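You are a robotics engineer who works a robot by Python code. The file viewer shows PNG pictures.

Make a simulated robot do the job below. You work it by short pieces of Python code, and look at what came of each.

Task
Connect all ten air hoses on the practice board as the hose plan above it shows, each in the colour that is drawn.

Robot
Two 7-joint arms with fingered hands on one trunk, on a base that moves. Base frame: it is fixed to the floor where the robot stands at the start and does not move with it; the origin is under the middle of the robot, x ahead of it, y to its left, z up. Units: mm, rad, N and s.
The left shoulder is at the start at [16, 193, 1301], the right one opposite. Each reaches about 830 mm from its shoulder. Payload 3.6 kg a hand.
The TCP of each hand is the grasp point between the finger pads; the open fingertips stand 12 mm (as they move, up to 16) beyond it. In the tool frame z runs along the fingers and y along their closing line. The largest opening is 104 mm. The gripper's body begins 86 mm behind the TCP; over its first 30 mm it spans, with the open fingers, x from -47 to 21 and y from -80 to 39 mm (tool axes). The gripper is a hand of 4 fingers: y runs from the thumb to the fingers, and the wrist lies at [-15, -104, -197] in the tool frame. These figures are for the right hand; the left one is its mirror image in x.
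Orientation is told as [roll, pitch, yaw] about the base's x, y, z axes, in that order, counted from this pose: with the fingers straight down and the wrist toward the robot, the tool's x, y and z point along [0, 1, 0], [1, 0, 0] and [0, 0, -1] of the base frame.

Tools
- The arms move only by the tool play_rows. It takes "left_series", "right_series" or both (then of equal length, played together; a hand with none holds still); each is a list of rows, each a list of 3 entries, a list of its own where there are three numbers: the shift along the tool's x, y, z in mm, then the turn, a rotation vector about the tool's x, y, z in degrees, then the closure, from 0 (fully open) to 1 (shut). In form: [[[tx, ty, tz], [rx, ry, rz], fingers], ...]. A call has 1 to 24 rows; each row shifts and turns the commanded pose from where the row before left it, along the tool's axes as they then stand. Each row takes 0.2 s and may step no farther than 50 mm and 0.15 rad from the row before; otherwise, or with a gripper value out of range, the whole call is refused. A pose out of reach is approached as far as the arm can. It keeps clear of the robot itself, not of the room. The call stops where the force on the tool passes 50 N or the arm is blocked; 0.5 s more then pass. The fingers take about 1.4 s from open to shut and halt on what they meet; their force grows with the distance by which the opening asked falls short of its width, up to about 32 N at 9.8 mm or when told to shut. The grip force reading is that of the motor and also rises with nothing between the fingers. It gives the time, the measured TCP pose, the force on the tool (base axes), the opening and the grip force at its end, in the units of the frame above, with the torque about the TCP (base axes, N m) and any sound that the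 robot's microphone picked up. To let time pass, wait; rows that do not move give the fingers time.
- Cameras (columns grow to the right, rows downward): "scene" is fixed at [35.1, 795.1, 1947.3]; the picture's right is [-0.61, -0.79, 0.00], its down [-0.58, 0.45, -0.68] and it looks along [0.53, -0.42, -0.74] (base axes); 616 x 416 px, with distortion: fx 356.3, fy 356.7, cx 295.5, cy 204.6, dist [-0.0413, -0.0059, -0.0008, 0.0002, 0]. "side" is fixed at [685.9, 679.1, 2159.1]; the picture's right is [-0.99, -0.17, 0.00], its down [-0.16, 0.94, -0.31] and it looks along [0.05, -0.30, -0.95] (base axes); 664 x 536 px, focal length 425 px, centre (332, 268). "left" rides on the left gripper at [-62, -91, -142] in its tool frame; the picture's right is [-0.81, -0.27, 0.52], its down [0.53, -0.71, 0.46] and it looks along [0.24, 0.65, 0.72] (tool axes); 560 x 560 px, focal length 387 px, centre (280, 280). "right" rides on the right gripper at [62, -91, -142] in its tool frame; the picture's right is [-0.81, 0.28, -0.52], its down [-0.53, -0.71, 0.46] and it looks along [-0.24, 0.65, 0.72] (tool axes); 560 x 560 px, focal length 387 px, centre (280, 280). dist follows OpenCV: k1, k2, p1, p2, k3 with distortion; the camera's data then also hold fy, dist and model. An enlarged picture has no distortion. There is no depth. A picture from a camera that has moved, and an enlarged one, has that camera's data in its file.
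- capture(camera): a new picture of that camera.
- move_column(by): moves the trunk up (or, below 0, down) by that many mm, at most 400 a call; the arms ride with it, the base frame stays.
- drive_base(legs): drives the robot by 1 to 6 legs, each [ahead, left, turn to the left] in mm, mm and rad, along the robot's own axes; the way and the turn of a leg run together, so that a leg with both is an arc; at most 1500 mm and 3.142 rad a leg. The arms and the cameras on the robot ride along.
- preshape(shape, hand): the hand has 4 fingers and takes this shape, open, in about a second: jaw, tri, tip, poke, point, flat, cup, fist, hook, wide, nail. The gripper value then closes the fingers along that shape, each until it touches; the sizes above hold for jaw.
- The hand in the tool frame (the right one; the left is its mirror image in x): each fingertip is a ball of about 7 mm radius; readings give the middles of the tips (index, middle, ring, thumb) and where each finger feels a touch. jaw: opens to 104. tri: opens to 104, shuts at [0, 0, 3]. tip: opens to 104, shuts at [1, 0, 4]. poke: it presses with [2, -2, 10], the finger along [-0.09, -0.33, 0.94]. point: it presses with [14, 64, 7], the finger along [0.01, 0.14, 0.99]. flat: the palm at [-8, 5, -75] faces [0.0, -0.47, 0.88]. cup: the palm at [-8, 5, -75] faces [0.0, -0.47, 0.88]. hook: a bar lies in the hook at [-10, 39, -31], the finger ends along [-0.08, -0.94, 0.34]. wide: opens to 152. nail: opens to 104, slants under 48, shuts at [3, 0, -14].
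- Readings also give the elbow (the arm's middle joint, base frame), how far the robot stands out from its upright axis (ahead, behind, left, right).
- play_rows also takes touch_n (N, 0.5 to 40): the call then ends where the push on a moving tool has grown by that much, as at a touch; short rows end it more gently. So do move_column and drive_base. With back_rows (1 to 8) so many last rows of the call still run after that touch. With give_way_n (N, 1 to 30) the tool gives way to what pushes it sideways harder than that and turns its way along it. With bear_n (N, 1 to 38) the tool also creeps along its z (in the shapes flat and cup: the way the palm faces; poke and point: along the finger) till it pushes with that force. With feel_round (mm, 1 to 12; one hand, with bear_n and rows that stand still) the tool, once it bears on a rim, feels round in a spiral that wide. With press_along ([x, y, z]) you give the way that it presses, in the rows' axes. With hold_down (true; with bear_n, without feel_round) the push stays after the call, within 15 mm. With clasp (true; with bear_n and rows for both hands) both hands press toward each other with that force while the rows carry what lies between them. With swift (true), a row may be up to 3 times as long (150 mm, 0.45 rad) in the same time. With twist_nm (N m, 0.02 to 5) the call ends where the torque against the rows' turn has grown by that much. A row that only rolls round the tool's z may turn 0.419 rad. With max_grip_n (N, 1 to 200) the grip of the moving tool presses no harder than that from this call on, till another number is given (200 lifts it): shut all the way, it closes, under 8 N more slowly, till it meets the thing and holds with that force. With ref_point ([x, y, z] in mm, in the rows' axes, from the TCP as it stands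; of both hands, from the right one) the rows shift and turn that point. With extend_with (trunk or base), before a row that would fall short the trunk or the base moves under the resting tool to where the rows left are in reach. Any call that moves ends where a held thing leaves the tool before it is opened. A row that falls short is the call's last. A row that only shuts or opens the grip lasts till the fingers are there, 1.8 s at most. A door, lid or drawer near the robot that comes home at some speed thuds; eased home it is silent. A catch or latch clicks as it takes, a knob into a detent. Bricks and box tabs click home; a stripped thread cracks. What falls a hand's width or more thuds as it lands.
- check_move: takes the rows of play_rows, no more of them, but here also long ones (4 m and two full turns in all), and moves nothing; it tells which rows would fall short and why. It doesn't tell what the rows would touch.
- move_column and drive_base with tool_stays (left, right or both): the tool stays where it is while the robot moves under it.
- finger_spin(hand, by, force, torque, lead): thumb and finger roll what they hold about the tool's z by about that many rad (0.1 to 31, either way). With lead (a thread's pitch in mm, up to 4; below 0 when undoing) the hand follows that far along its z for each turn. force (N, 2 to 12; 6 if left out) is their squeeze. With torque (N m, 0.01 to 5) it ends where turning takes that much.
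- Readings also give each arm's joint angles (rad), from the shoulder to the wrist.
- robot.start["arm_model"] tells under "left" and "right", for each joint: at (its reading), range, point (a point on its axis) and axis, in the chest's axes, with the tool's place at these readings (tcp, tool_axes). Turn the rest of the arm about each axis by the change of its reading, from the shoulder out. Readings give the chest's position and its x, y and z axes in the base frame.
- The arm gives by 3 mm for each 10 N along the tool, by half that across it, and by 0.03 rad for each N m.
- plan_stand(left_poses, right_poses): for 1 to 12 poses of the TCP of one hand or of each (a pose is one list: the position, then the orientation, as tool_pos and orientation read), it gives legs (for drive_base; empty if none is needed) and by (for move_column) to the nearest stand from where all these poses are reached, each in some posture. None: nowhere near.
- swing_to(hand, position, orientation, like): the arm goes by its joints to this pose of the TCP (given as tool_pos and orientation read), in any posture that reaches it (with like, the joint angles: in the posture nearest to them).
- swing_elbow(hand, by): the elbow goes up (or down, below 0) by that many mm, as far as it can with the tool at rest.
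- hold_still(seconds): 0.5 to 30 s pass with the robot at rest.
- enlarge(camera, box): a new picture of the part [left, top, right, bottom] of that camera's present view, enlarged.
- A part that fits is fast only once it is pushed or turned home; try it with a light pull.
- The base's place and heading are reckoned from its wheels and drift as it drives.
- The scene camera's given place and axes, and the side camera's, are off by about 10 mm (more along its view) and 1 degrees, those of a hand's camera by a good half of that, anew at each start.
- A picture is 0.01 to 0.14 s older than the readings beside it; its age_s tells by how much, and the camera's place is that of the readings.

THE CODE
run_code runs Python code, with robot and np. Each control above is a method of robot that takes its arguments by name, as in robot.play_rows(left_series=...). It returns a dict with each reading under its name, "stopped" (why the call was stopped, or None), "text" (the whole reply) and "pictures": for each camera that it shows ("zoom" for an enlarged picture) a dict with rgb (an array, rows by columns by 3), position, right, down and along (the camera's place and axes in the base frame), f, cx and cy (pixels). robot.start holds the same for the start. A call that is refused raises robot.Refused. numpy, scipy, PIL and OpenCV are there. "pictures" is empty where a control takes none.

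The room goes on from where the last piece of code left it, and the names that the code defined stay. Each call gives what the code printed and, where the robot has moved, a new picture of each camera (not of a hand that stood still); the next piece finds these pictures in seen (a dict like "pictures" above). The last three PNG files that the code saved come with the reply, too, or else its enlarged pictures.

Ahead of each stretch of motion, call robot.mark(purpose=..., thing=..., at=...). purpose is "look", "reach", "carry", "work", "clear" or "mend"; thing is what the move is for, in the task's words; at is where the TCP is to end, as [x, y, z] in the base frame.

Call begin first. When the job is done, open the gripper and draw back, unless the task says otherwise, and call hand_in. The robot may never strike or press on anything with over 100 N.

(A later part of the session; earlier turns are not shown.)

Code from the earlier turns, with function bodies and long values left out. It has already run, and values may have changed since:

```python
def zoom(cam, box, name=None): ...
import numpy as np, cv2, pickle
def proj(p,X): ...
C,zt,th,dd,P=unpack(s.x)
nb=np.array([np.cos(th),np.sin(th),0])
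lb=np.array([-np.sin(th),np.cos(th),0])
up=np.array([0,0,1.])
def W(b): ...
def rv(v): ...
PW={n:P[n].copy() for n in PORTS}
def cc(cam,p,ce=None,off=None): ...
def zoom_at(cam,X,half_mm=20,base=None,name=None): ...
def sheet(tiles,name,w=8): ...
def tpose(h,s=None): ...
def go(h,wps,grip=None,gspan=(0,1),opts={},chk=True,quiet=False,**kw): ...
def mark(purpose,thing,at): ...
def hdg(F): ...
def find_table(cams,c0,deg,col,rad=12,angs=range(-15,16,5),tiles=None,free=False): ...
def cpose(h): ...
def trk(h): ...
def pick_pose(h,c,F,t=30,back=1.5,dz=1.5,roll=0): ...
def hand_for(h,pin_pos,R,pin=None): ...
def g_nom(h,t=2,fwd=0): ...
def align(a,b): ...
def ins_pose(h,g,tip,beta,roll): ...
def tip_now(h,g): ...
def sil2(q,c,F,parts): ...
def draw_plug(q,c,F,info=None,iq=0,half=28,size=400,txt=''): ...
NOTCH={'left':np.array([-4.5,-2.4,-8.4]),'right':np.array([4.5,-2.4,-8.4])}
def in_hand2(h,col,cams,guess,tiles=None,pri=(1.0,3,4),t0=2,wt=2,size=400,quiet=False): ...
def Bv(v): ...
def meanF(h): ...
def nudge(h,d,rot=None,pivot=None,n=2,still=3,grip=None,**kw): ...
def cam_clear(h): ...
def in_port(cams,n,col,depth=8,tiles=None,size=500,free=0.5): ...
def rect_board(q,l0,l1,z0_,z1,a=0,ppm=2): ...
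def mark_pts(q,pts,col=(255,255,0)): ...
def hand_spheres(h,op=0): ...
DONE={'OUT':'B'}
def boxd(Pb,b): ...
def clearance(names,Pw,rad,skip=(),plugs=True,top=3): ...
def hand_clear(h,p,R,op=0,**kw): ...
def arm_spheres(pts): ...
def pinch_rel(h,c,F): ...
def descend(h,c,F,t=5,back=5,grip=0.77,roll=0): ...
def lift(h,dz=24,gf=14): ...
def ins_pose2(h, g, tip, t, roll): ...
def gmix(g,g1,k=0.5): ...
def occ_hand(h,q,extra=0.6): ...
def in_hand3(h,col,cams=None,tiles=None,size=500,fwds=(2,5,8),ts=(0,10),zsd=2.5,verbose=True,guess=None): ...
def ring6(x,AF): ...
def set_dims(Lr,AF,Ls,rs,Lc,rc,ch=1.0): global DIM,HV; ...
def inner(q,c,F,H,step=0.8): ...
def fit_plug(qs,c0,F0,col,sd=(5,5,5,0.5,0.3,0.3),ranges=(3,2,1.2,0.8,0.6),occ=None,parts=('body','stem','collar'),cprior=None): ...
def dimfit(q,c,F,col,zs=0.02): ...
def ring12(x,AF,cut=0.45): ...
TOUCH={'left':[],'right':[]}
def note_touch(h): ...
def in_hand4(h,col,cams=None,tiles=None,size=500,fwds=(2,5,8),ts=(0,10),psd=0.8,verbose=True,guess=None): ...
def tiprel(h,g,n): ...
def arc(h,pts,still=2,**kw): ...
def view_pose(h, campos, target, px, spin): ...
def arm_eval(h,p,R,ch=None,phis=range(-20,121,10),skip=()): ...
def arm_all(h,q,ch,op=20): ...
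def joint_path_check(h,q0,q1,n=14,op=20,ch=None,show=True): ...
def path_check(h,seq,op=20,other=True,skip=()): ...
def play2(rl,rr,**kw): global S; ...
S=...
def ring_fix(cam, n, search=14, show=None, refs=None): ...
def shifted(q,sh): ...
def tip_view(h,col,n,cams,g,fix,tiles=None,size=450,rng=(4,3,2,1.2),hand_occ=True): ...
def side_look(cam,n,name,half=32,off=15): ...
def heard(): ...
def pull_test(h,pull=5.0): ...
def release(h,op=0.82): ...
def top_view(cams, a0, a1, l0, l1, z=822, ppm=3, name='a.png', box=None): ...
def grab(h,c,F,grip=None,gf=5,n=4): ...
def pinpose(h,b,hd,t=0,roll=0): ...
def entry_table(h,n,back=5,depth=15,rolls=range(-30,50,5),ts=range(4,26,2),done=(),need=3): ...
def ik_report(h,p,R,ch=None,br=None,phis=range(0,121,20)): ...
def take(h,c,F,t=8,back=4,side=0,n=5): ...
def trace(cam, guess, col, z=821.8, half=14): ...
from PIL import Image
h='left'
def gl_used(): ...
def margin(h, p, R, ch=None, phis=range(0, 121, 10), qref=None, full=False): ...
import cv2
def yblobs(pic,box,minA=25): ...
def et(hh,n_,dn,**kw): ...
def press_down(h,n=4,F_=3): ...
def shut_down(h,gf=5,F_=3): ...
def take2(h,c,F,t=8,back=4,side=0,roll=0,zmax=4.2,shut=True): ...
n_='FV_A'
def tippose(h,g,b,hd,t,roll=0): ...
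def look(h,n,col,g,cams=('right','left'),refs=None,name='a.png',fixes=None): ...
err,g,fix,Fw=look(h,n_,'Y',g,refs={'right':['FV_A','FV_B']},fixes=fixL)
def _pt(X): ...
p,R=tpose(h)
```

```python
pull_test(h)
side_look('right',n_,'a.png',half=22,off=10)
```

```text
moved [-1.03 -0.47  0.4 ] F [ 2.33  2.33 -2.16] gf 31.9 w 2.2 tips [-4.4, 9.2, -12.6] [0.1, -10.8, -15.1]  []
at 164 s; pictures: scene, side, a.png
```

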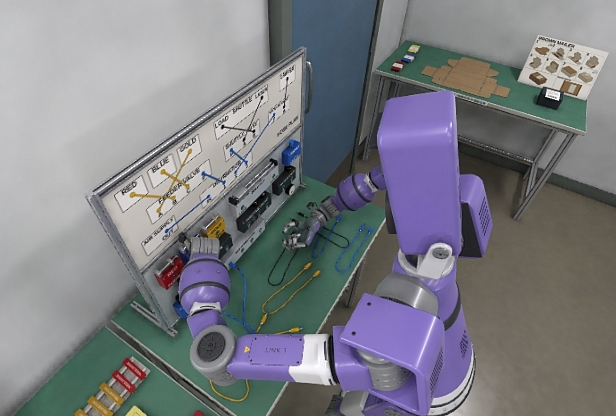

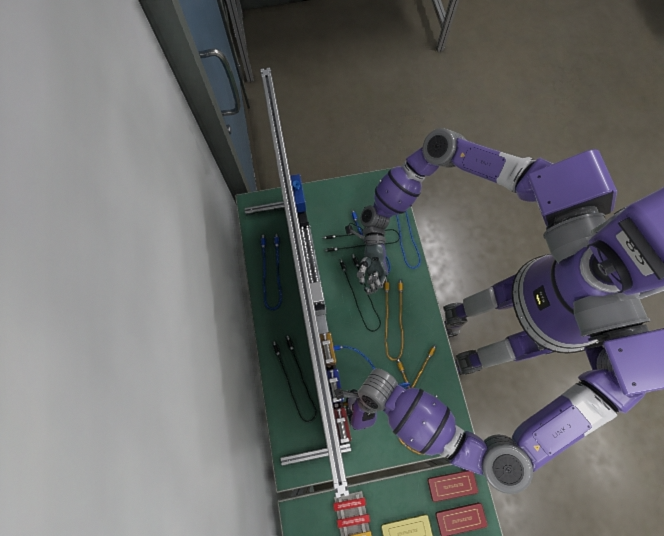

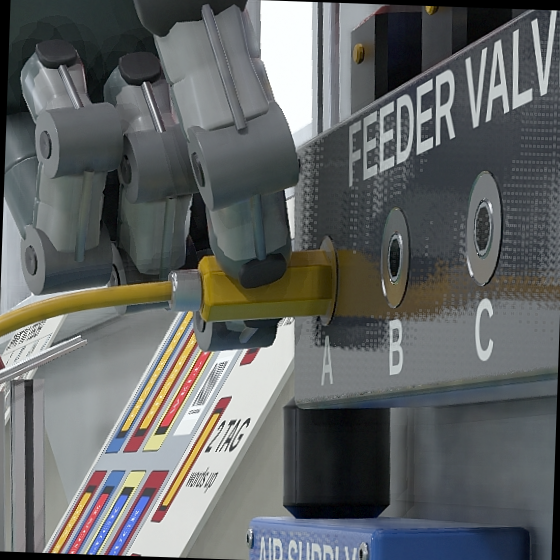

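```python
DONE['FV_A']=1
tl=[]
c1,F1=find_table(['side'],W([-200,325,zt]),-90,'Y',tiles=tl)
mark('clear','yellow hose',tpose(h)[0]-nb*30+up*40)
release(h)
pc_,Rc_=cpose(h)
pk,Rk=pick_pose(h,c1,F1,t=8,back=4,roll=-1.5)
wp=[(pc_-nb*24+up*2,Rc_),(pc_-nb*50+up*35,Rc_),pinpose(h,[-160,345,1000],-45,10,8),pinpose(h,[-198,325,905],-85,8,0),(pk+up*24,Rk)]
for w_ in wp: print(margin(h,*w_),hand_clear(h,*w_,20)[0])
mark('reach','yellow hose',pk)
go(h,wp,grip=0.81)
c1,F1=find_table(['left'],c1,hdg(F1),'Y',rad=6,angs=range(-6,7,3),tiles=tl)
print('pinch rel',pinch_rel(h,c1,F1))
sheet(tl,'a.png',4)
top_view(['side'],-420,0,150,620,ppm=2.0,name='b.png')
```

```text
plug [-198.38  325.21  825.48] hdg -82.4 pitch -0.0 roll -1 score 0.89 inl 111/130
(70, [1.28, 0.55, -1.19, 1.49, 0.86, -1.65, 2.48], 0.35, (79.8, 'RED', 'fore'), 0, 120) (7.0, 'plugFV_A', 'i')
(80, [1.45, 0.65, -1.38, 1.65, 1.03, -1.65, 2.62], 0.36, (114.5, 'RED', 'fore'), 50, 120) (36.2, 'plugFV_A', 'i')
(90, [1.54, 0.65, -1.7, 2.09, 0.8, -1.65, 2.34], 0.36, (204.8, 'BLUE', 'fore'), 0, 120) (86.7, 'plugFV_A', 'iPIP')
(70, [0.88, 0.75, -1.36, 2.11, 0.2, -1.33, 1.53], 0.4, (195.9, 'BOXES', 'upper'), 0, 120) (76.5, 'TABLE', 'th')
(70, [0.81, 0.71, -1.41, 1.98, 0.04, -1.23, 1.62], 0.54, (154.8, 'TABLE', 'fore'), 0, 120) (21.9, 'TABLE', 'th')
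left t 168.8 tcp [-200.15  330.81  833.7 ] F(a,l,z) [-0.57 -0.11  0.5 ] w 19.2 gf 0.2 tips [-3.2, 17.1, -13.3] [-2.0, -17.6, -15.2] q [ 1.27  0.67 -1.98  1.98  0.12 -1.19  2.03] el [-343.  608. 1166.] stopped: None
   | left joints allow a turn about the tool's z of: [6.109, -1.745]
   rows 16 err [-1.7  0.3 -2.5] [ 0.23 -0.13 -0.65]
plug [-198.04  325.57  825.48] hdg -80.8 pitch 0.0 roll 1 score 0.66 inl 83/129
pinch rel [-4.73 -1.16 22.99]
at 169 s; pictures: scene, left, side, a.png, b.png
```

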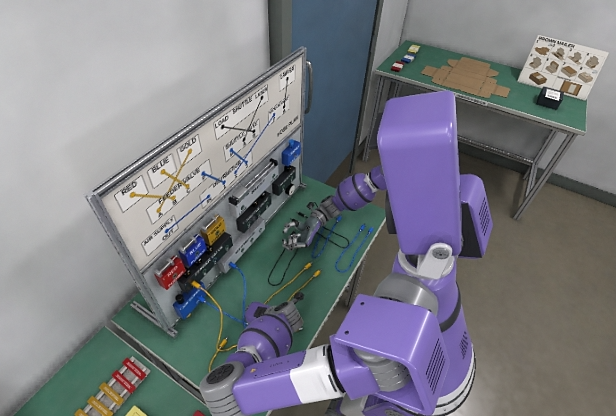

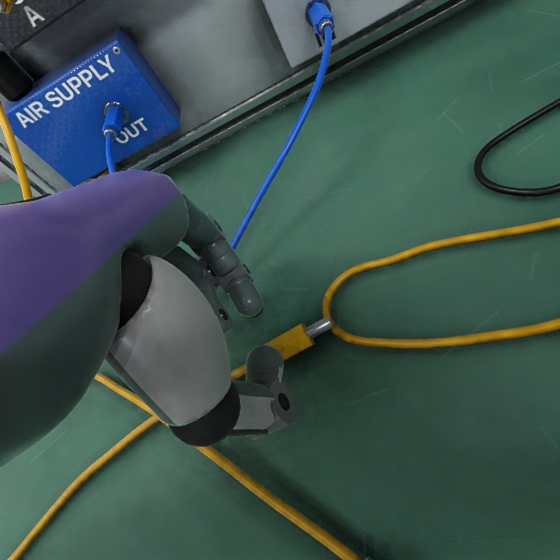

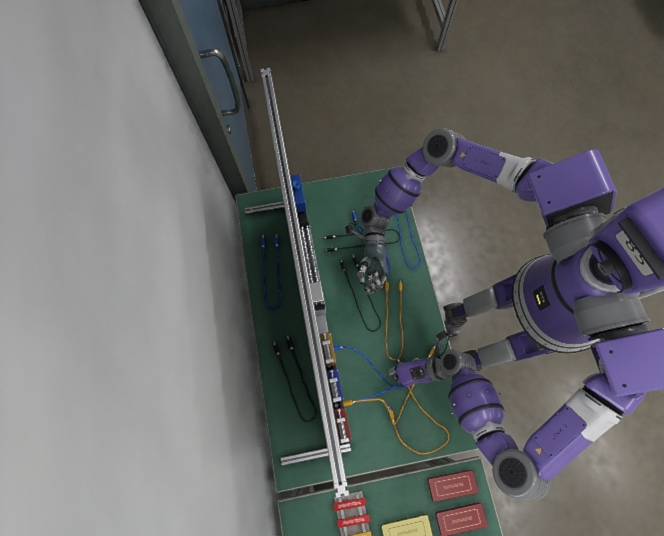

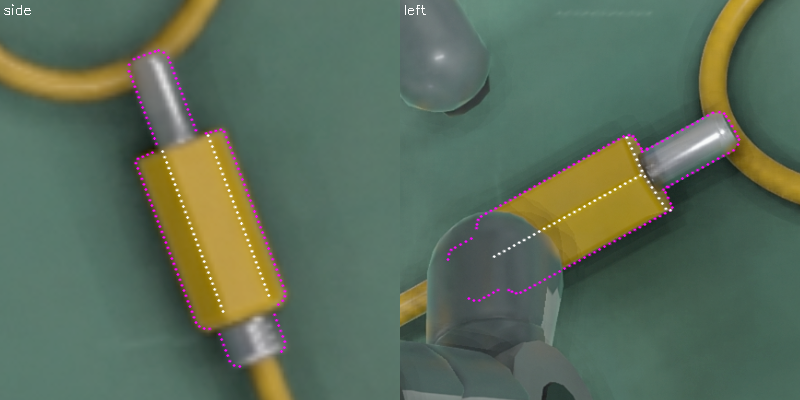

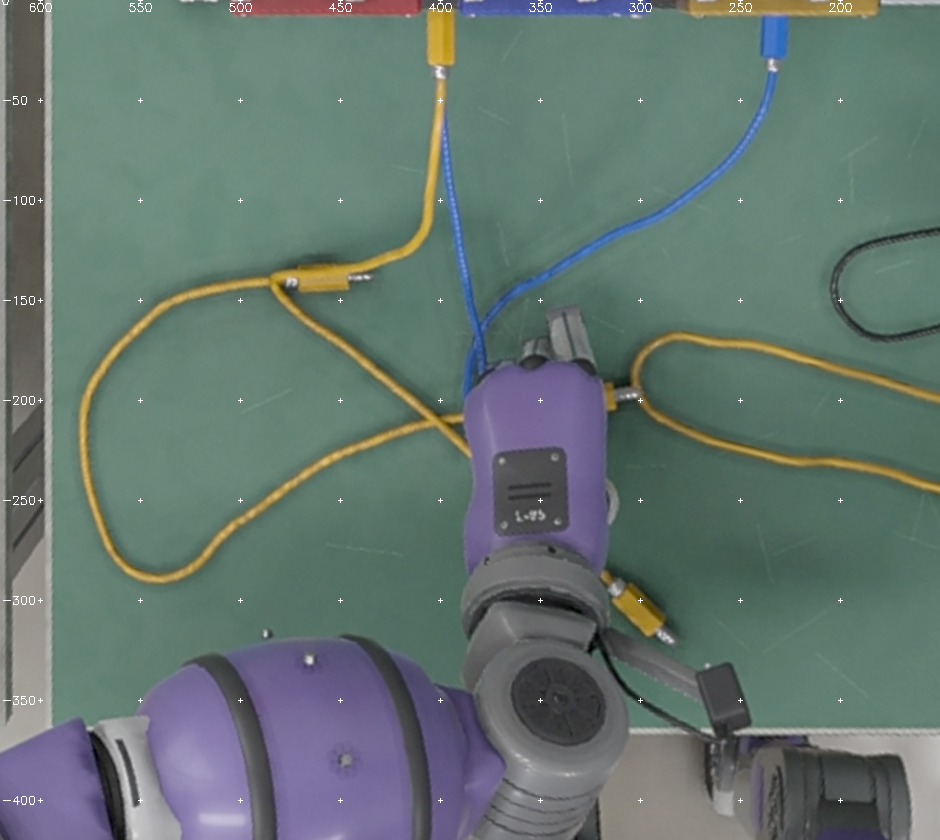

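```python
n_='FV_B'
gN=(np.array([-7.6,-1.5,-8.4]),g[1])
for ro in (-25,-22,-20,-18,-15,0):
    for t_ in (12,14,16):
        pi_,Ri_=ins_pose2(h,gN,PW[n_]+nb*17,t_,ro)
        print(ro,t_,margin(h,pi_,Ri_),hand_clear(h,pi_,Ri_,6))
print(et('right','FV_B',[]))
```

```text
-25 12 (110, [1.51, -0.22, -2.05, 0.54, 0.93, -1.83, 2.45], 0.18, (41.4, 'GOLD', 'fore'), 0, 120) [(-1.1, 'PANEL', 'cam'), (2.1, 'SHUT', 'cam'), (5.2, 'FV', 'th')]
-25 14 (120, [1.56, -0.22, -2.21, 0.63, 1.09, -1.79, 2.54], 0.19, (45.5, 'GOLD', 'fore'), 0, 120) [(2.2, 'SHUT', 'cam'), (4.0, 'PANEL', 'cam'), (5.3, 'FV', 'th')]
-25 16 (120, [1.57, -0.19, -2.21, 0.69, 1.07, -1.79, 2.6], 0.21, (49.7, 'GOLD', 'fore'), 0, 120) [(2.3, 'SHUT', 'cam'), (5.3, 'FV', 'th'), (9.1, 'PANEL', 'cam')]
-22 12 (120, [1.59, -0.2, -2.2, 0.64, 1.14, -1.77, 2.52], 0.2, (39.0, 'GOLD', 'fore'), 0, 120) [(-1.1, 'PANEL', 'cam'), (5.2, 'FV', 'th'), (7.5, 'SHUT', 'cam')]
-22 14 (120, [1.6, -0.18, -2.2, 0.71, 1.13, -1.77, 2.58], 0.23, (43.5, 'GOLD', 'fore'), 0, 120) [(4.0, 'PANEL', 'cam'), (5.3, 'FV', 'th'), (7.6, 'SHUT', 'cam')]
-22 16 (120, [1.61, -0.16, -2.2, 0.76, 1.11, -1.77, 2.63], 0.24, (48.1, 'GOLD', 'fore'), 0, 120) [(5.3, 'FV', 'th'), (7.7, 'SHUT', 'cam'), (9.1, 'PANEL', 'cam')]
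-20 12 (120, [1.61, -0.17, -2.19, 0.69, 1.17, -1.76, 2.55], 0.23, (37.8, 'GOLD', 'fore'), 0, 120) [(-1.1, 'PANEL', 'cam'), (5.2, 'FV', 'th'), (10.1, 'GOLD', 'cam')]
-20 14 (120, [1.62, -0.15, -2.19, 0.75, 1.15, -1.75, 2.6], 0.25, (42.5, 'GOLD', 'fore'), 0, 120) [(4.0, 'PANEL', 'cam'), (5.3, 'FV', 'th'), (10.0, 'GOLD', 'cam')]
-20 16 (120, [1.62, -0.13, -2.19, 0.8, 1.13, -1.75, 2.65], 0.26, (47.3, 'GOLD', 'fore'), 0, 120) [(5.3, 'FV', 'th'), (9.1, 'PANEL', 'cam'), (9.9, 'GOLD', 'cam')]
-18 12 (120, [1.63, -0.15, -2.18, 0.74, 1.19, -1.74, 2.57], 0.25, (36.9, 'GOLD', 'fore'), 0, 120) [(-1.1, 'PANEL', 'cam'), (5.2, 'FV', 'th'), (6.3, 'GOLD', 'cam')]
-18 14 (120, [1.64, -0.13, -2.19, 0.8, 1.17, -1.73, 2.62], 0.27, (41.8, 'GOLD', 'fore'), 0, 120) [(4.0, 'PANEL', 'cam'), (5.3, 'FV', 'th'), (6.3, 'GOLD', 'cam')]
-18 16 (120, [1.64, -0.11, -2.19, 0.84, 1.15, -1.73, 2.67], 0.28, (46.7, 'GOLD', 'fore'), 0, 120) [(5.3, 'FV', 'th'), (6.2, 'GOLD', 'cam'), (9.1, 'PANEL', 'cam')]
-15 12 (120, [1.66, -0.11, -2.18, 0.8, 1.23, -1.71, 2.6], 0.29, (36.6, 'GOLD', 'fore'), 0, 120) [(-1.1, 'PANEL', 'cam'), (0.4, 'GOLD', 'cam'), (5.2, 'FV', 'th')]
-15 14 (120, [1.66, -0.09, -2.18, 0.85, 1.21, -1.7, 2.65], 0.3, (41.5, 'GOLD', 'fore'), 0, 120) [(0.4, 'GOLD', 'cam'), (4.0, 'PANEL', 'cam'), (5.3, 'FV', 'th')]
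-15 16 (120, [1.67, -0.08, -2.18, 0.9, 1.18, -1.7, 2.7], 0.3, (46.3, 'GOLD', 'fore'), 0, 120) [(0.3, 'GOLD', 'cam'), (5.3, 'FV', 'th'), (9.1, 'PANEL', 'cam')]
0 12 (100, [1.61, 0.12, -1.83, 1.04, 1.06, -1.69, 2.62], 0.31, (42.1, 'GOLD', 'fore'), 0, 120) [(-17.2, 'GOLD', 'cam'), (-1.1, 'PANEL', 'cam'), (2.4, 'plugFV_A', 'i')]
0 14 (100, [1.61, 0.14, -1.83, 1.08, 1.04, -1.69, 2.67], 0.32, (46.2, 'GOLD', 'fore'), 0, 120) [(-17.3, 'GOLD', 'cam'), (1.5, 'plugFV_A', 'i'), (4.0, 'PANEL', 'cam')]
0 16 (100, [1.61, 0.15, -1.84, 1.11, 1.01, -1.68, 2.71], 0.29, (50.3, 'GOLD', 'fore'), 0, 120) [(-15.9, 'GOLD', 'cam'), (0.6, 'plugFV_A', 'i'), (5.3, 'FV', 'th')]
[(10, 20, 'RED', 3), (15, 14, 'RED', 5), (20, 14, 'PANEL', 7), (25, 14, 'PANEL', 7), (30, 14, 'PANEL', 7), (35, 14, 'PANEL', 7), (40, 14, 'PANEL', 7), (45, 14, 'PANEL', 7)]
at 169 s; pictures: none, as the robot has not moved
```

```python
TOUCH[h]=[]
ok=take2(h,c1,F1,t=12,back=4.5,side=0,roll=-1.5,zmax=4.6)
zoom('left',[180,250,380,450],'a.png')
```

```text
low: pinch rel [-5.5  1.3  5.3] [-0.5, 0.4, 0.3] None
pressed: pinch rel [-4.7  0.5  2.8] [-0.25  0.28  1.6 ] [None, None, None, [2.4, -19.9, -8.0]]
shut: pinch rel [-4.5  0.4  2.9] w 7.5 gf 5.2 [-4.7, 8.8, -14.1] [-2.6, -12.9, -15.3] [[-2.7, 5.0, -11.7], None, None, [-1.8, -8.2, -11.7]]
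at 173 s; pictures: scene, left, side, a.png
```

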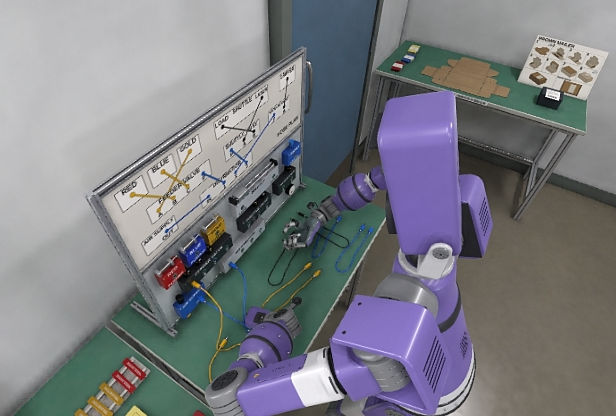

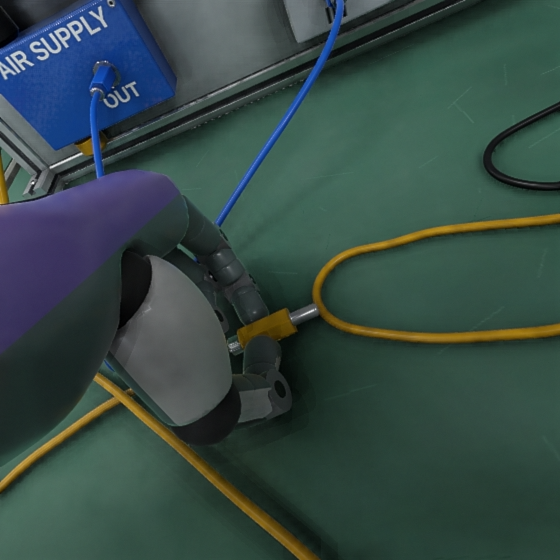

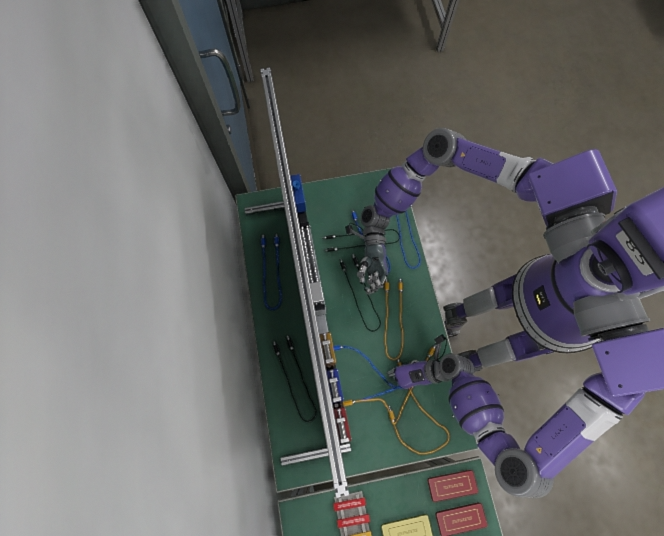

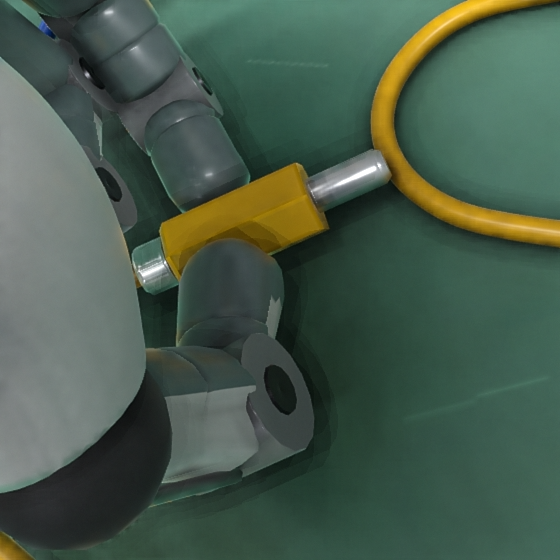

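```python
mark('carry','yellow hose',PW['FV_B']-nb*15)
lift(h,dz=16,gf=14)
wp=[pinpose(h,[-212,326,848],-50,12,0),pinpose(h,[-208,326,905],-42,12,-4)]
go(h,wp,ds=20)
TOUCH[h]=[];note_touch(h)
tl=[]
g=in_hand4(h,'Y',tiles=tl)
sheet(tl,'a.png',3)
top_view(['side'],-420,0,150,620,ppm=2.0,name='b.png')
zoom_at('right',W([-190,370,860]),110,name='c.png')
```

```text
left t 173.8 tcp [-197.97  329.78  828.6 ] F(a,l,z) [ 0.88 -0.22 -0.4 ] w 5.5 gf 5.9 tips [-3.7, 8.8, -13.3] [-2.6, -12.9, -15.3] q [ 1.22  0.7  -1.95  1.96  0.06 -1.14  2.09] el [-353.  619. 1154.] stopped: None
   | left_touch: [[-1.4, 3.9, -9.5], -, -, [-2.9, -7.8, -11.6]] | left joints allow a turn about the tool's z of: [6.109, -1.92]
left t 176.0 tcp [-206.2   326.02  888.9 ] F(a,l,z) [ 0.01 -0.54  0.  ] w 5.5 gf 6.3 tips [-3.7, 8.8, -13.3] [-1.9, -12.7, -14.9] q [ 1.12  0.49 -1.71  2.03  0.26 -1.89  2.45] el [-338.  564. 1120.] stopped: None
   | left_touch: [[-1.2, 3.6, -9.0], -, -, [-3.4, -8.4, -10.4]] | left joints allow a turn about the tool's z of: [6.283, -0.524]
   rows 9 err [ 1.  -0.2 -1.4] [-0.01  0.09  0.11]
in hand ['left'] seat [-3.3 -2.4 -9.7] c [-6.52 -2.12 -9.52] tip [-31.28  -2.72  -6.13] tilt 7.8 yaw -1.4 | tip world [-186.74  303.77  901.15] hdg -43.5 pitch 4.0 score 153 inl 121/169
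    runners-up [(153, -0.0), (149, -0.1), (149, -0.1), (149, -0.1), (149, -0.1)]
at 176 s; pictures: scene, left, side, a.png, b.png, c.png
```

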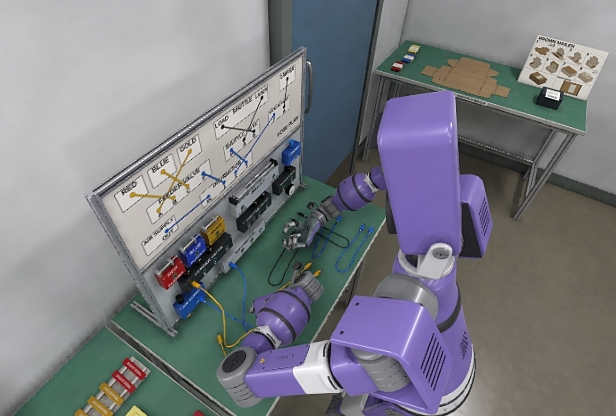

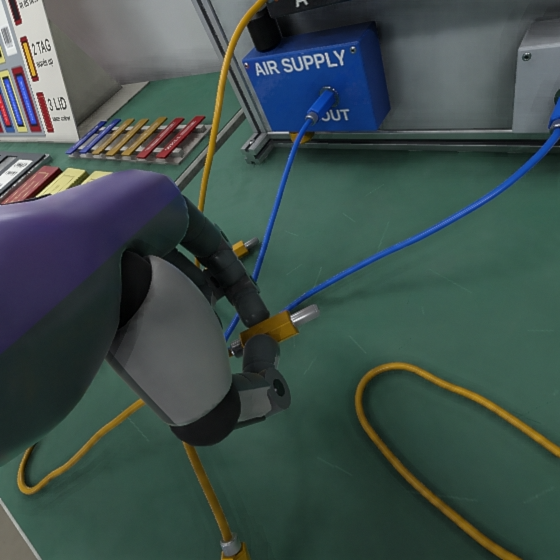

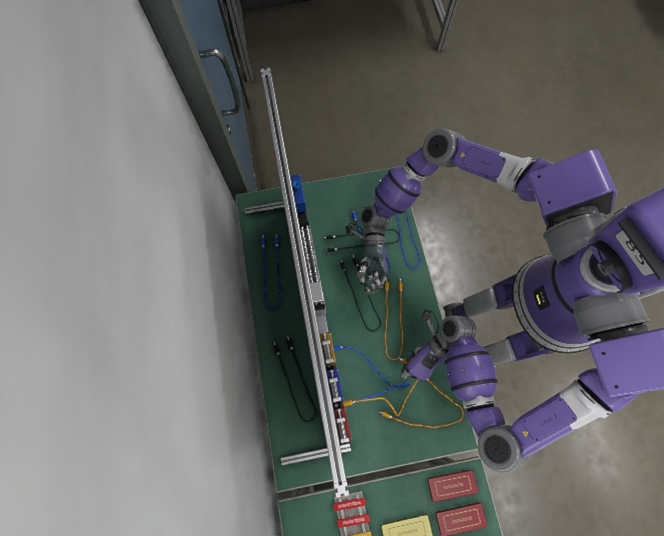

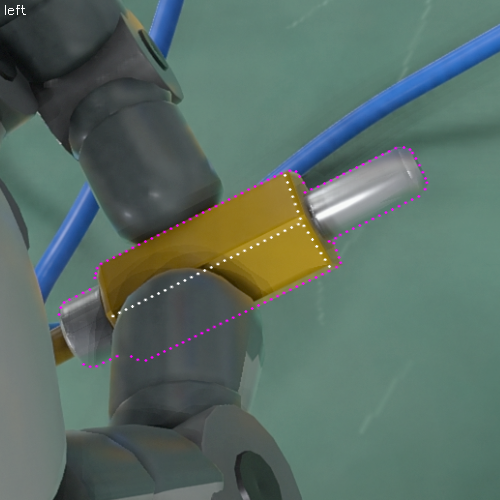

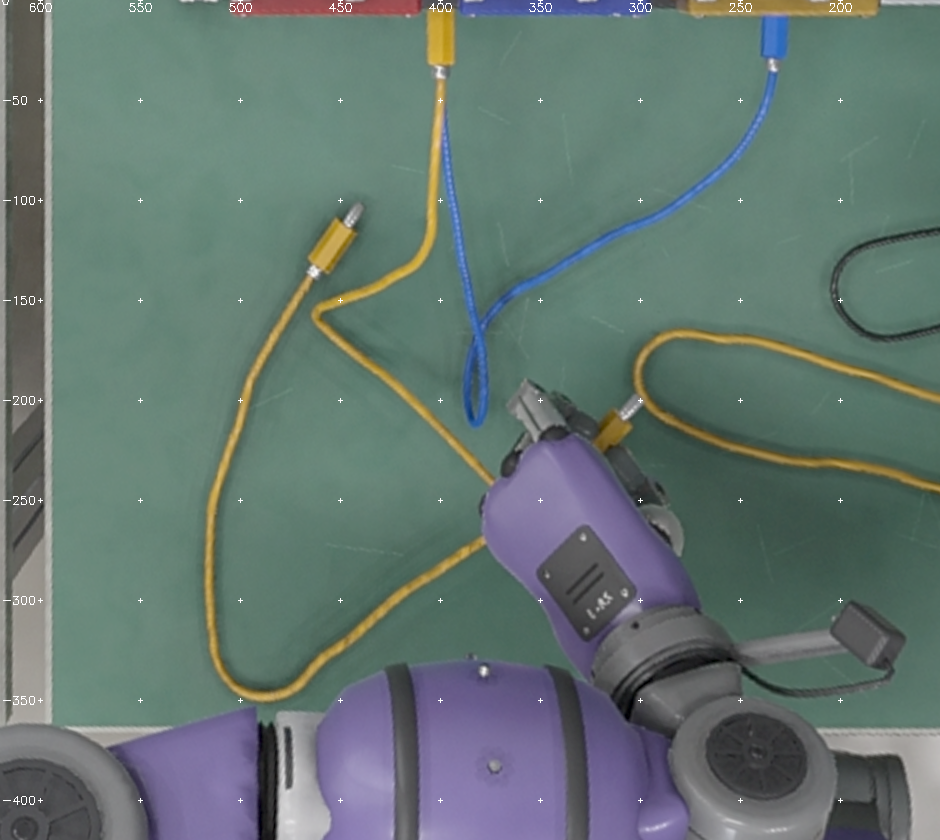

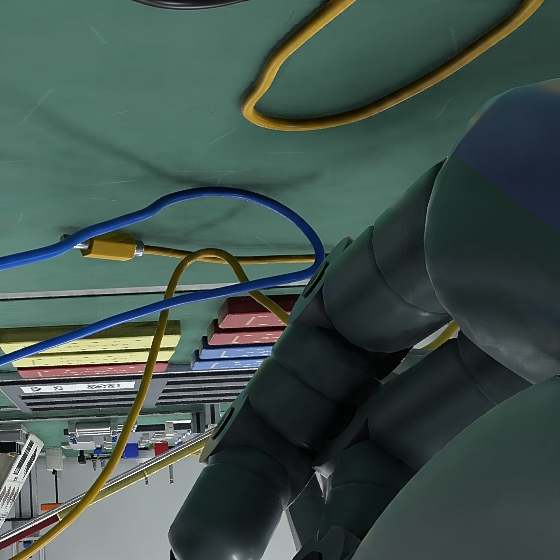

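```python
TR=(13,-20.5)
pp,RR=ins_pose2(h,g,PW[n_]-nb*14+up*0.5,*TR)
wp=[tippose(h,g,[-110,328,950],-20,12,-12),(pp-nb*28+up*0,RR),(pp,RR)]
for w_ in wp: print(margin(h,*w_),hand_clear(h,*w_,8)[0])
go(h,wp,ds=28)
TOUCH[h]=[]; note_touch(h)
err,g,fix,Fw=look(h,n_,'Y',g,cams=('right','side','left'),refs={'right':['FV_B','FV_C'],'left':['FV_B']},fixes={'side':np.zeros(3)})
side_look('right',n_,'b.png',half=25,off=12)
top_view(['side'],-420,0,150,620,ppm=2.0,name='c.png')
```

```text
(0, [0.43, -0.15, -0.55, 1.72, -0.93, -1.84, 1.49], 0.16, (148.0, 'TABLE', 'upper'), 0, 110) (83.1, 'plugFV_A', 'iPIP')
(120, [1.7, -0.05, -2.2, 1.14, 1.25, -1.86, 2.86], 0.14, (85.1, 'GOLD', 'fore'), 0, 120) (35.4, 'GOLD', 'cam')
(120, [1.66, -0.1, -2.19, 0.96, 1.21, -1.82, 2.74], 0.19, (62.0, 'GOLD', 'fore'), 0, 120) (12.8, 'GOLD', 'cam')
left t 178.5 tcp [-43.33 356.51 965.8 ] F(a,l,z) [-0.36 -1.25 -0.4 ] w 4.0 gf 6.5 tips [-3.6, 7.5, -12.7] [-3.1, -12.8, -15.2] q [ 1.54 -0.03 -1.93  0.95  0.91 -1.95  2.66] el [-261.  404. 1220.] stopped: None
   | left_touch: [[-1.9, 2.6, -10.0], -, -, [-1.7, -7.5, -9.8]] | left joints allow a turn about the tool's z of: [2.443, -0.524]
   rows 9 err [-0.3  0.4 -1.3] [ 0.23  0.29 -0.1 ]
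ring fix right [('FV_B', 82), ('FV_C', 78)] [ 0.4  -0.1   0.55]
ring fix left [] [ 0. -0.  0.]
tip rel FV_B [-13.03   3.9   -3.94] hdg 0.5 pitch 5.1 score 212 inl 164/592 ['right', 'side', 'left']
at 179 s; pictures: scene, left, side, a.png, b.png, c.png
```

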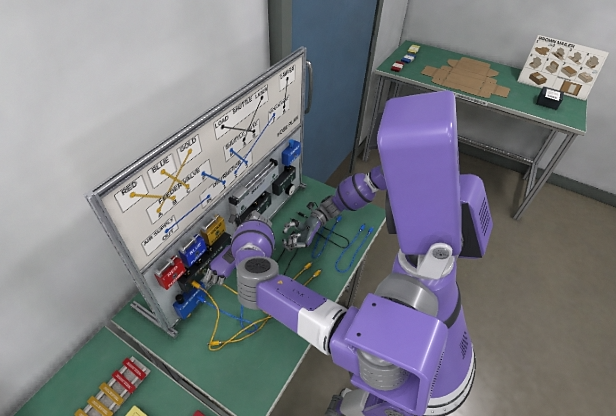

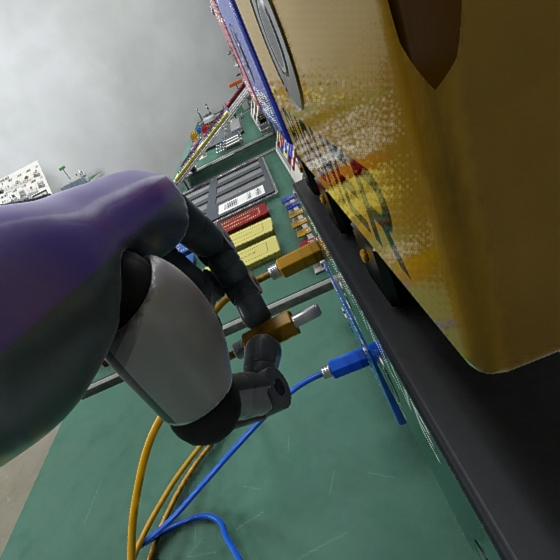

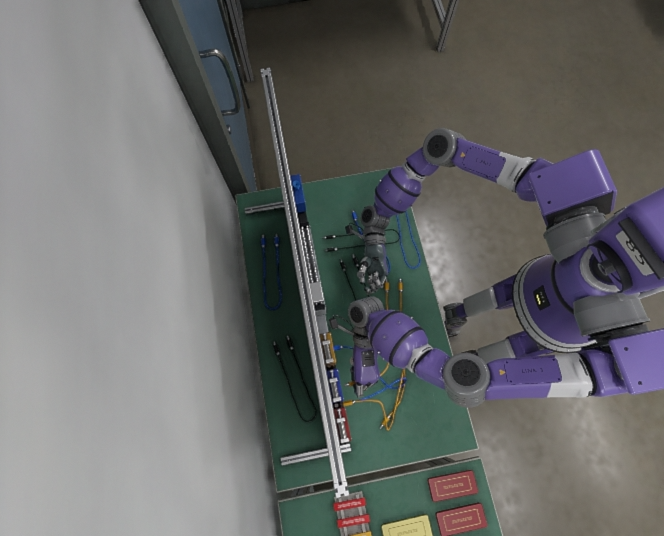

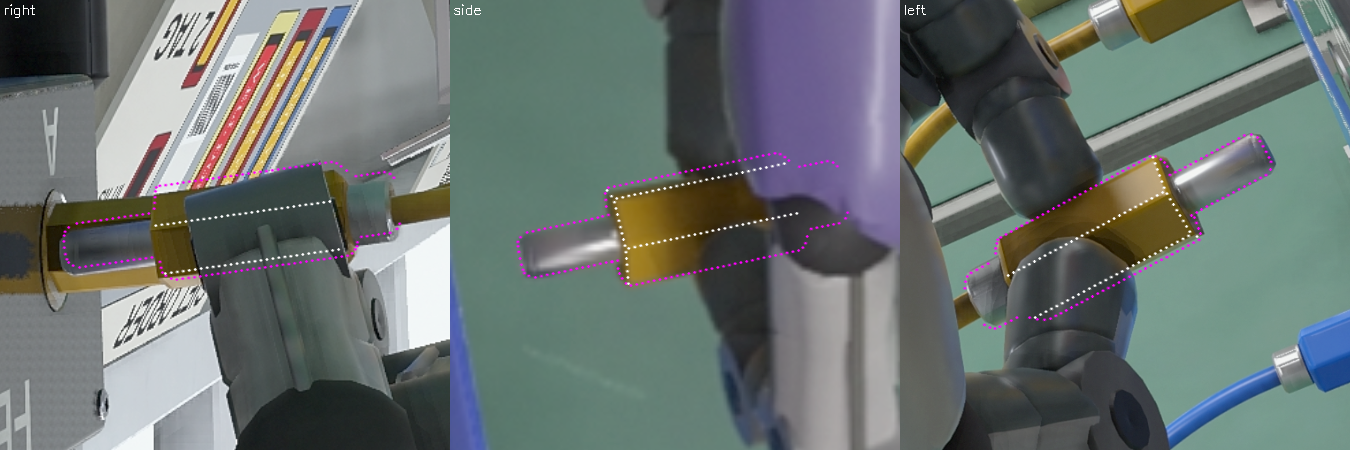

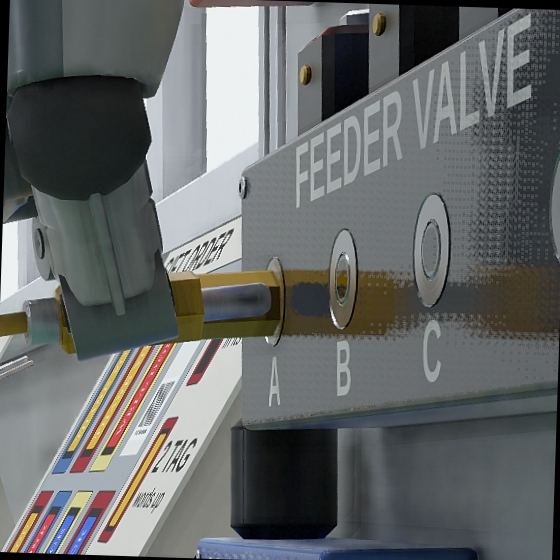

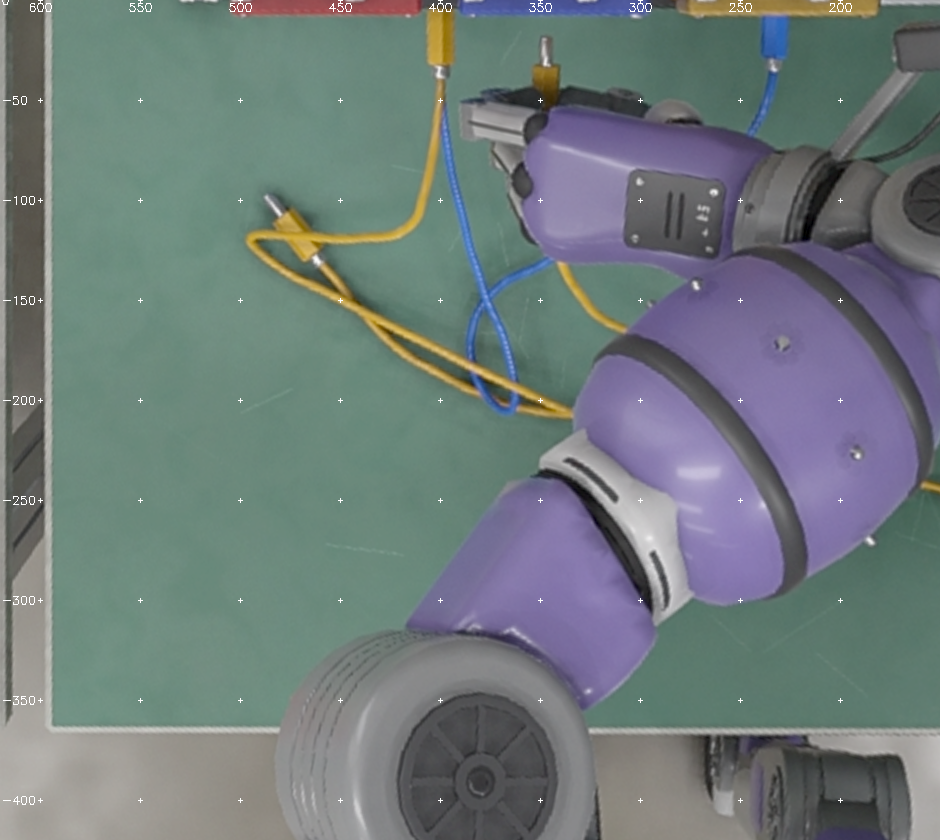

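```python
mark('work','yellow hose',tpose(h)[0]+nb*28)
nudge(h,[9.5,-3.7,3.2],rot=[0,1.5,0],pivot=tip_now(h,g),n=3,still=2)
print('by pose',tiprel(h,g,n_))
def top_look(n,name='b.png',off=10,lines=()):
    zs=zoom_at('side',PW[n]-nb*off,20); q_=cc('side',zs)
    u_,v_=proj(q_,PW[n]-nb*off); u0,v0=int(u_)-45,int(v_)-40
    arr=cv2.resize(zs['rgb'][v0:v0+80,u0:u0+110],None,fx=7,fy=7,interpolation=cv2.INTER_CUBIC)
    def _pt(X):
        a,b=proj(q_,X); return (int((a-u0+0.5)*7),int((b-v0+0.5)*7))
    for dl in (-3,3): cv2.line(arr,_pt(PW[n]+nb*5+lb*dl),_pt(PW[n]-nb*2+lb*dl),(255,0,255),1); cv2.line(arr,_pt(PW[n]-nb*18+lb*dl),_pt(PW[n]-nb*40+lb*dl),(255,0,255),1)
    cv2.line(arr,_pt(PW[n]+nb*5),_pt(PW[n]-nb*40),(0,255,255),1)
    Image.fromarray(arr).save(name)
err,g,fix,Fw=look(h,n_,'Y',g,cams=('right','side'),refs={'right':['FV_B','FV_C']},fixes={'side':np.zeros(3)})
top_look(n_,'b.png')
side_look('right',n_,'c.png',half=22,off=10)
```

```text
moved [ 9.35 -4.12  3.6 ] F [-0.12  0.12 -0.21] gf 6.0 w 4.1 tips [-3.6, 7.5, -12.7] [-1.7, -12.5, -15.1]  []
by pose [-3.47 -0.11 -1.08]
ring fix right [('FV_B', 79), ('FV_C', 80)] [ 0.54 -0.1   0.58]
tip rel FV_B [-3.97 -0.6   0.41] hdg 0.2 pitch 3.0 score 153 inl 132/364 ['right', 'side']
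at 180 s; pictures: scene, left, side, a.png, b.png, c.png
```

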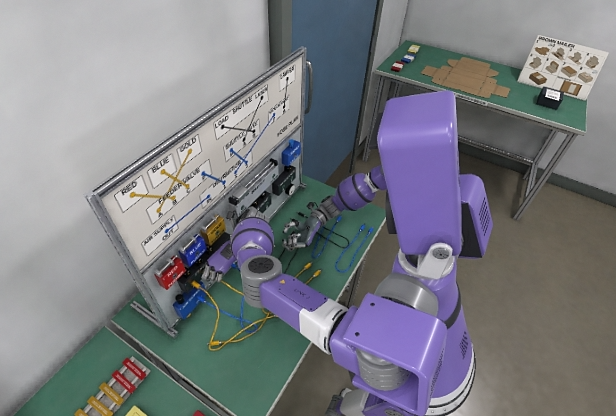

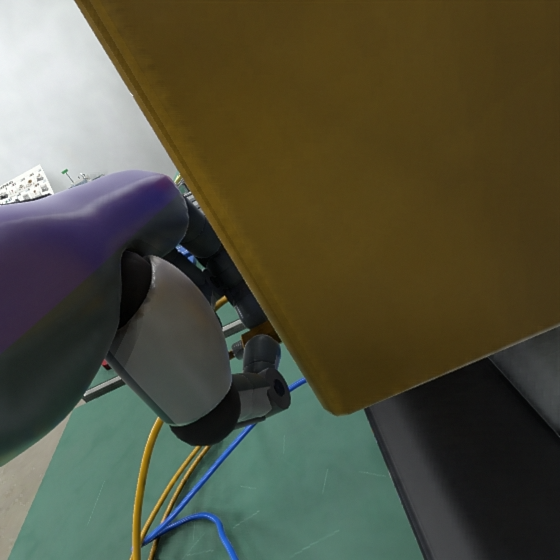

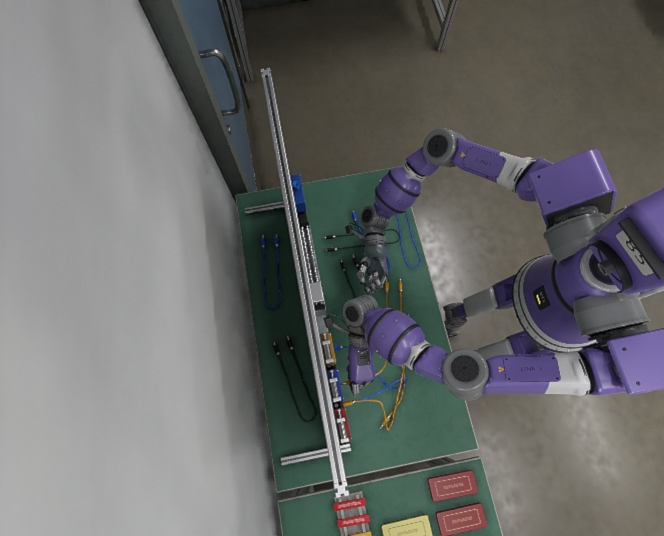

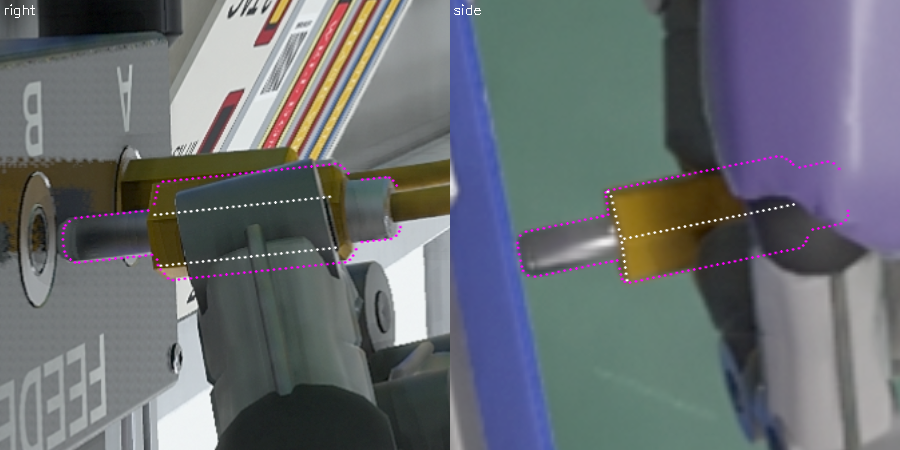

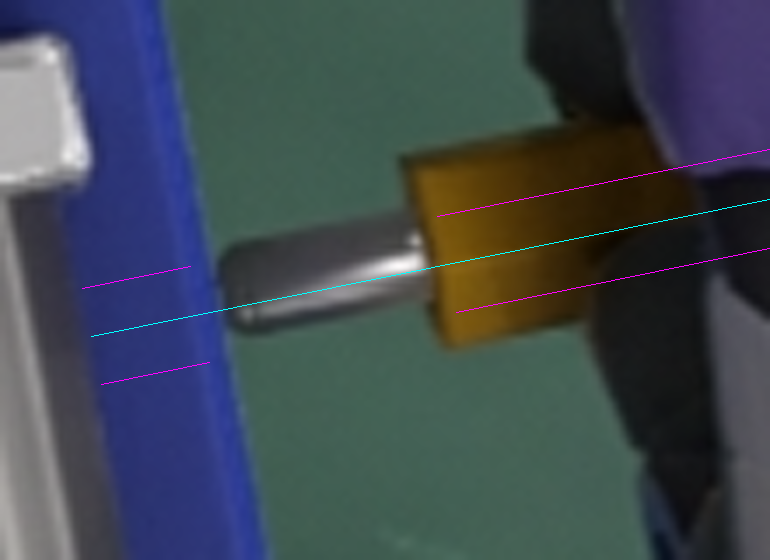

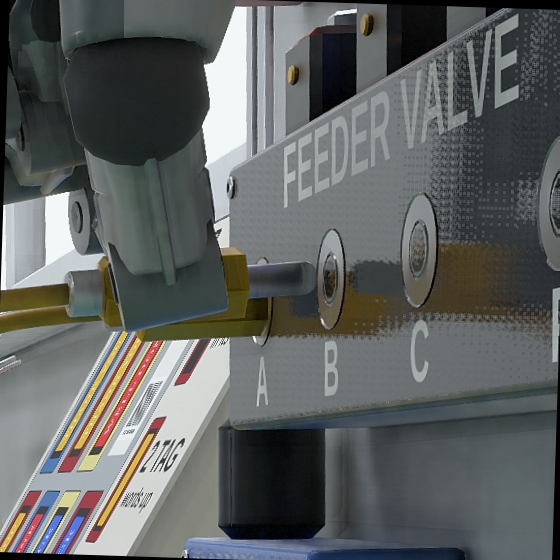

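```python
nudge(h,[10.5,1.0,0.3],n=3,still=3,touch_n=10)
print(S['stopped'],'by pose',tiprel(h,g,n_))
side_look('right',n_,'a.png',half=22,off=10)
p,R=tpose(h)
for dt in (0,-2,-3,-4):
    R2=rv(lb*np.radians(dt))@R
    print(dt,hand_clear(h,p+nb*12+up*1,R2,6))
```

```text
moved [10.31  0.75 -0.5 ] F [-4.14  0.66  0.12] gf 13.8 w 4.5 tips [-3.6, 7.5, -12.7] [-1.7, -12.5, -15.1]  []
None by pose [ 6.32  0.13 -0.03]
0 [(-5.9, 'PANEL', 'cam'), (2.9, 'FV', 'th'), (5.1, 'SHUT', 'wrist')]
-2 [(-2.1, 'PANEL', 'cam'), (3.2, 'FV', 'th'), (9.0, 'SHUT', 'cam')]
-3 [(-0.2, 'PANEL', 'cam'), (3.4, 'FV', 'th'), (9.0, 'SHUT', 'cam')]
-4 [(1.7, 'PANEL', 'cam'), (3.5, 'FV', 'th'), (9.0, 'SHUT', 'cam')]
at 181 s; pictures: scene, left, side, a.png
```

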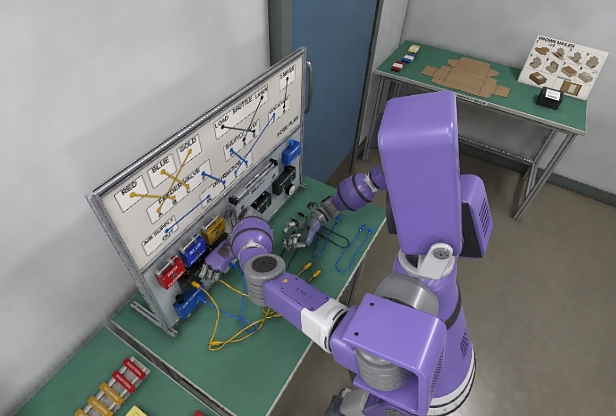

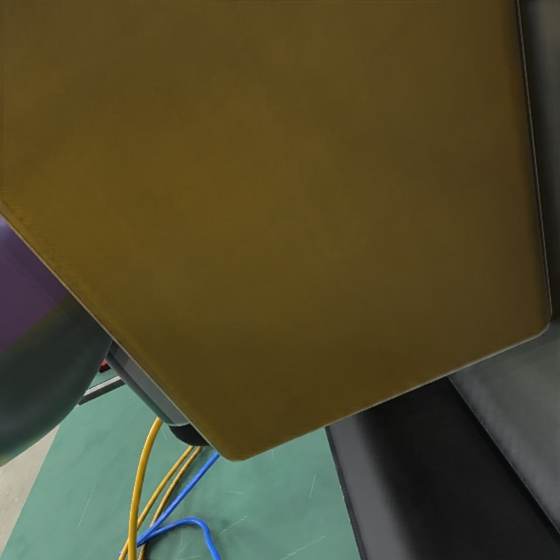

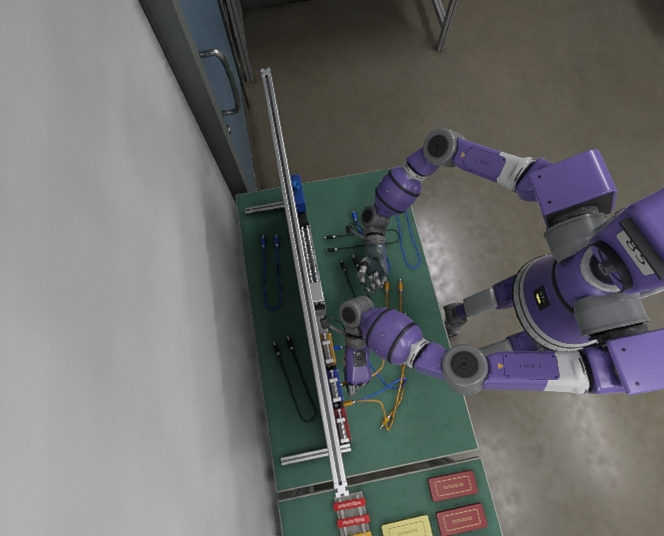

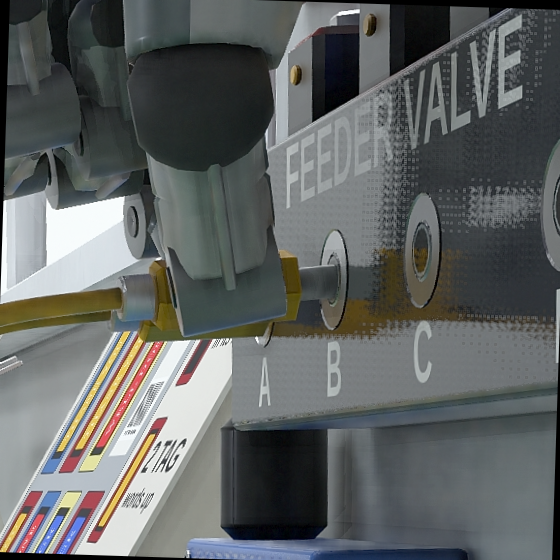

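```python
p,R=tpose(h)
nudge(h,[13,0,1.2],rot=[0,-4,0],pivot=p+R@NOTCH[h],n=5,still=3,max_grip_n=32)
print(S['stopped'],'by pose',tiprel(h,g,n_)); print(hand_clear(h,*tpose(h),4))
side_look('right',n_,'a.png',half=22,off=10)
```

```text
moved [8.75 0.58 2.4 ] F [-12.44   0.57  -2.03] gf 31.7 w 0.8 tips [-3.9, 7.5, -11.5] [0.2, -12.5, -14.9]  ['heard: snap']
None by pose [14.44  0.69  4.21]
[(4.3, 'PANEL', 'cam'), (6.8, 'FV', 'th'), (9.8, 'SHUT', 'cam')]
at 183 s; pictures: scene, left, side, a.png
```

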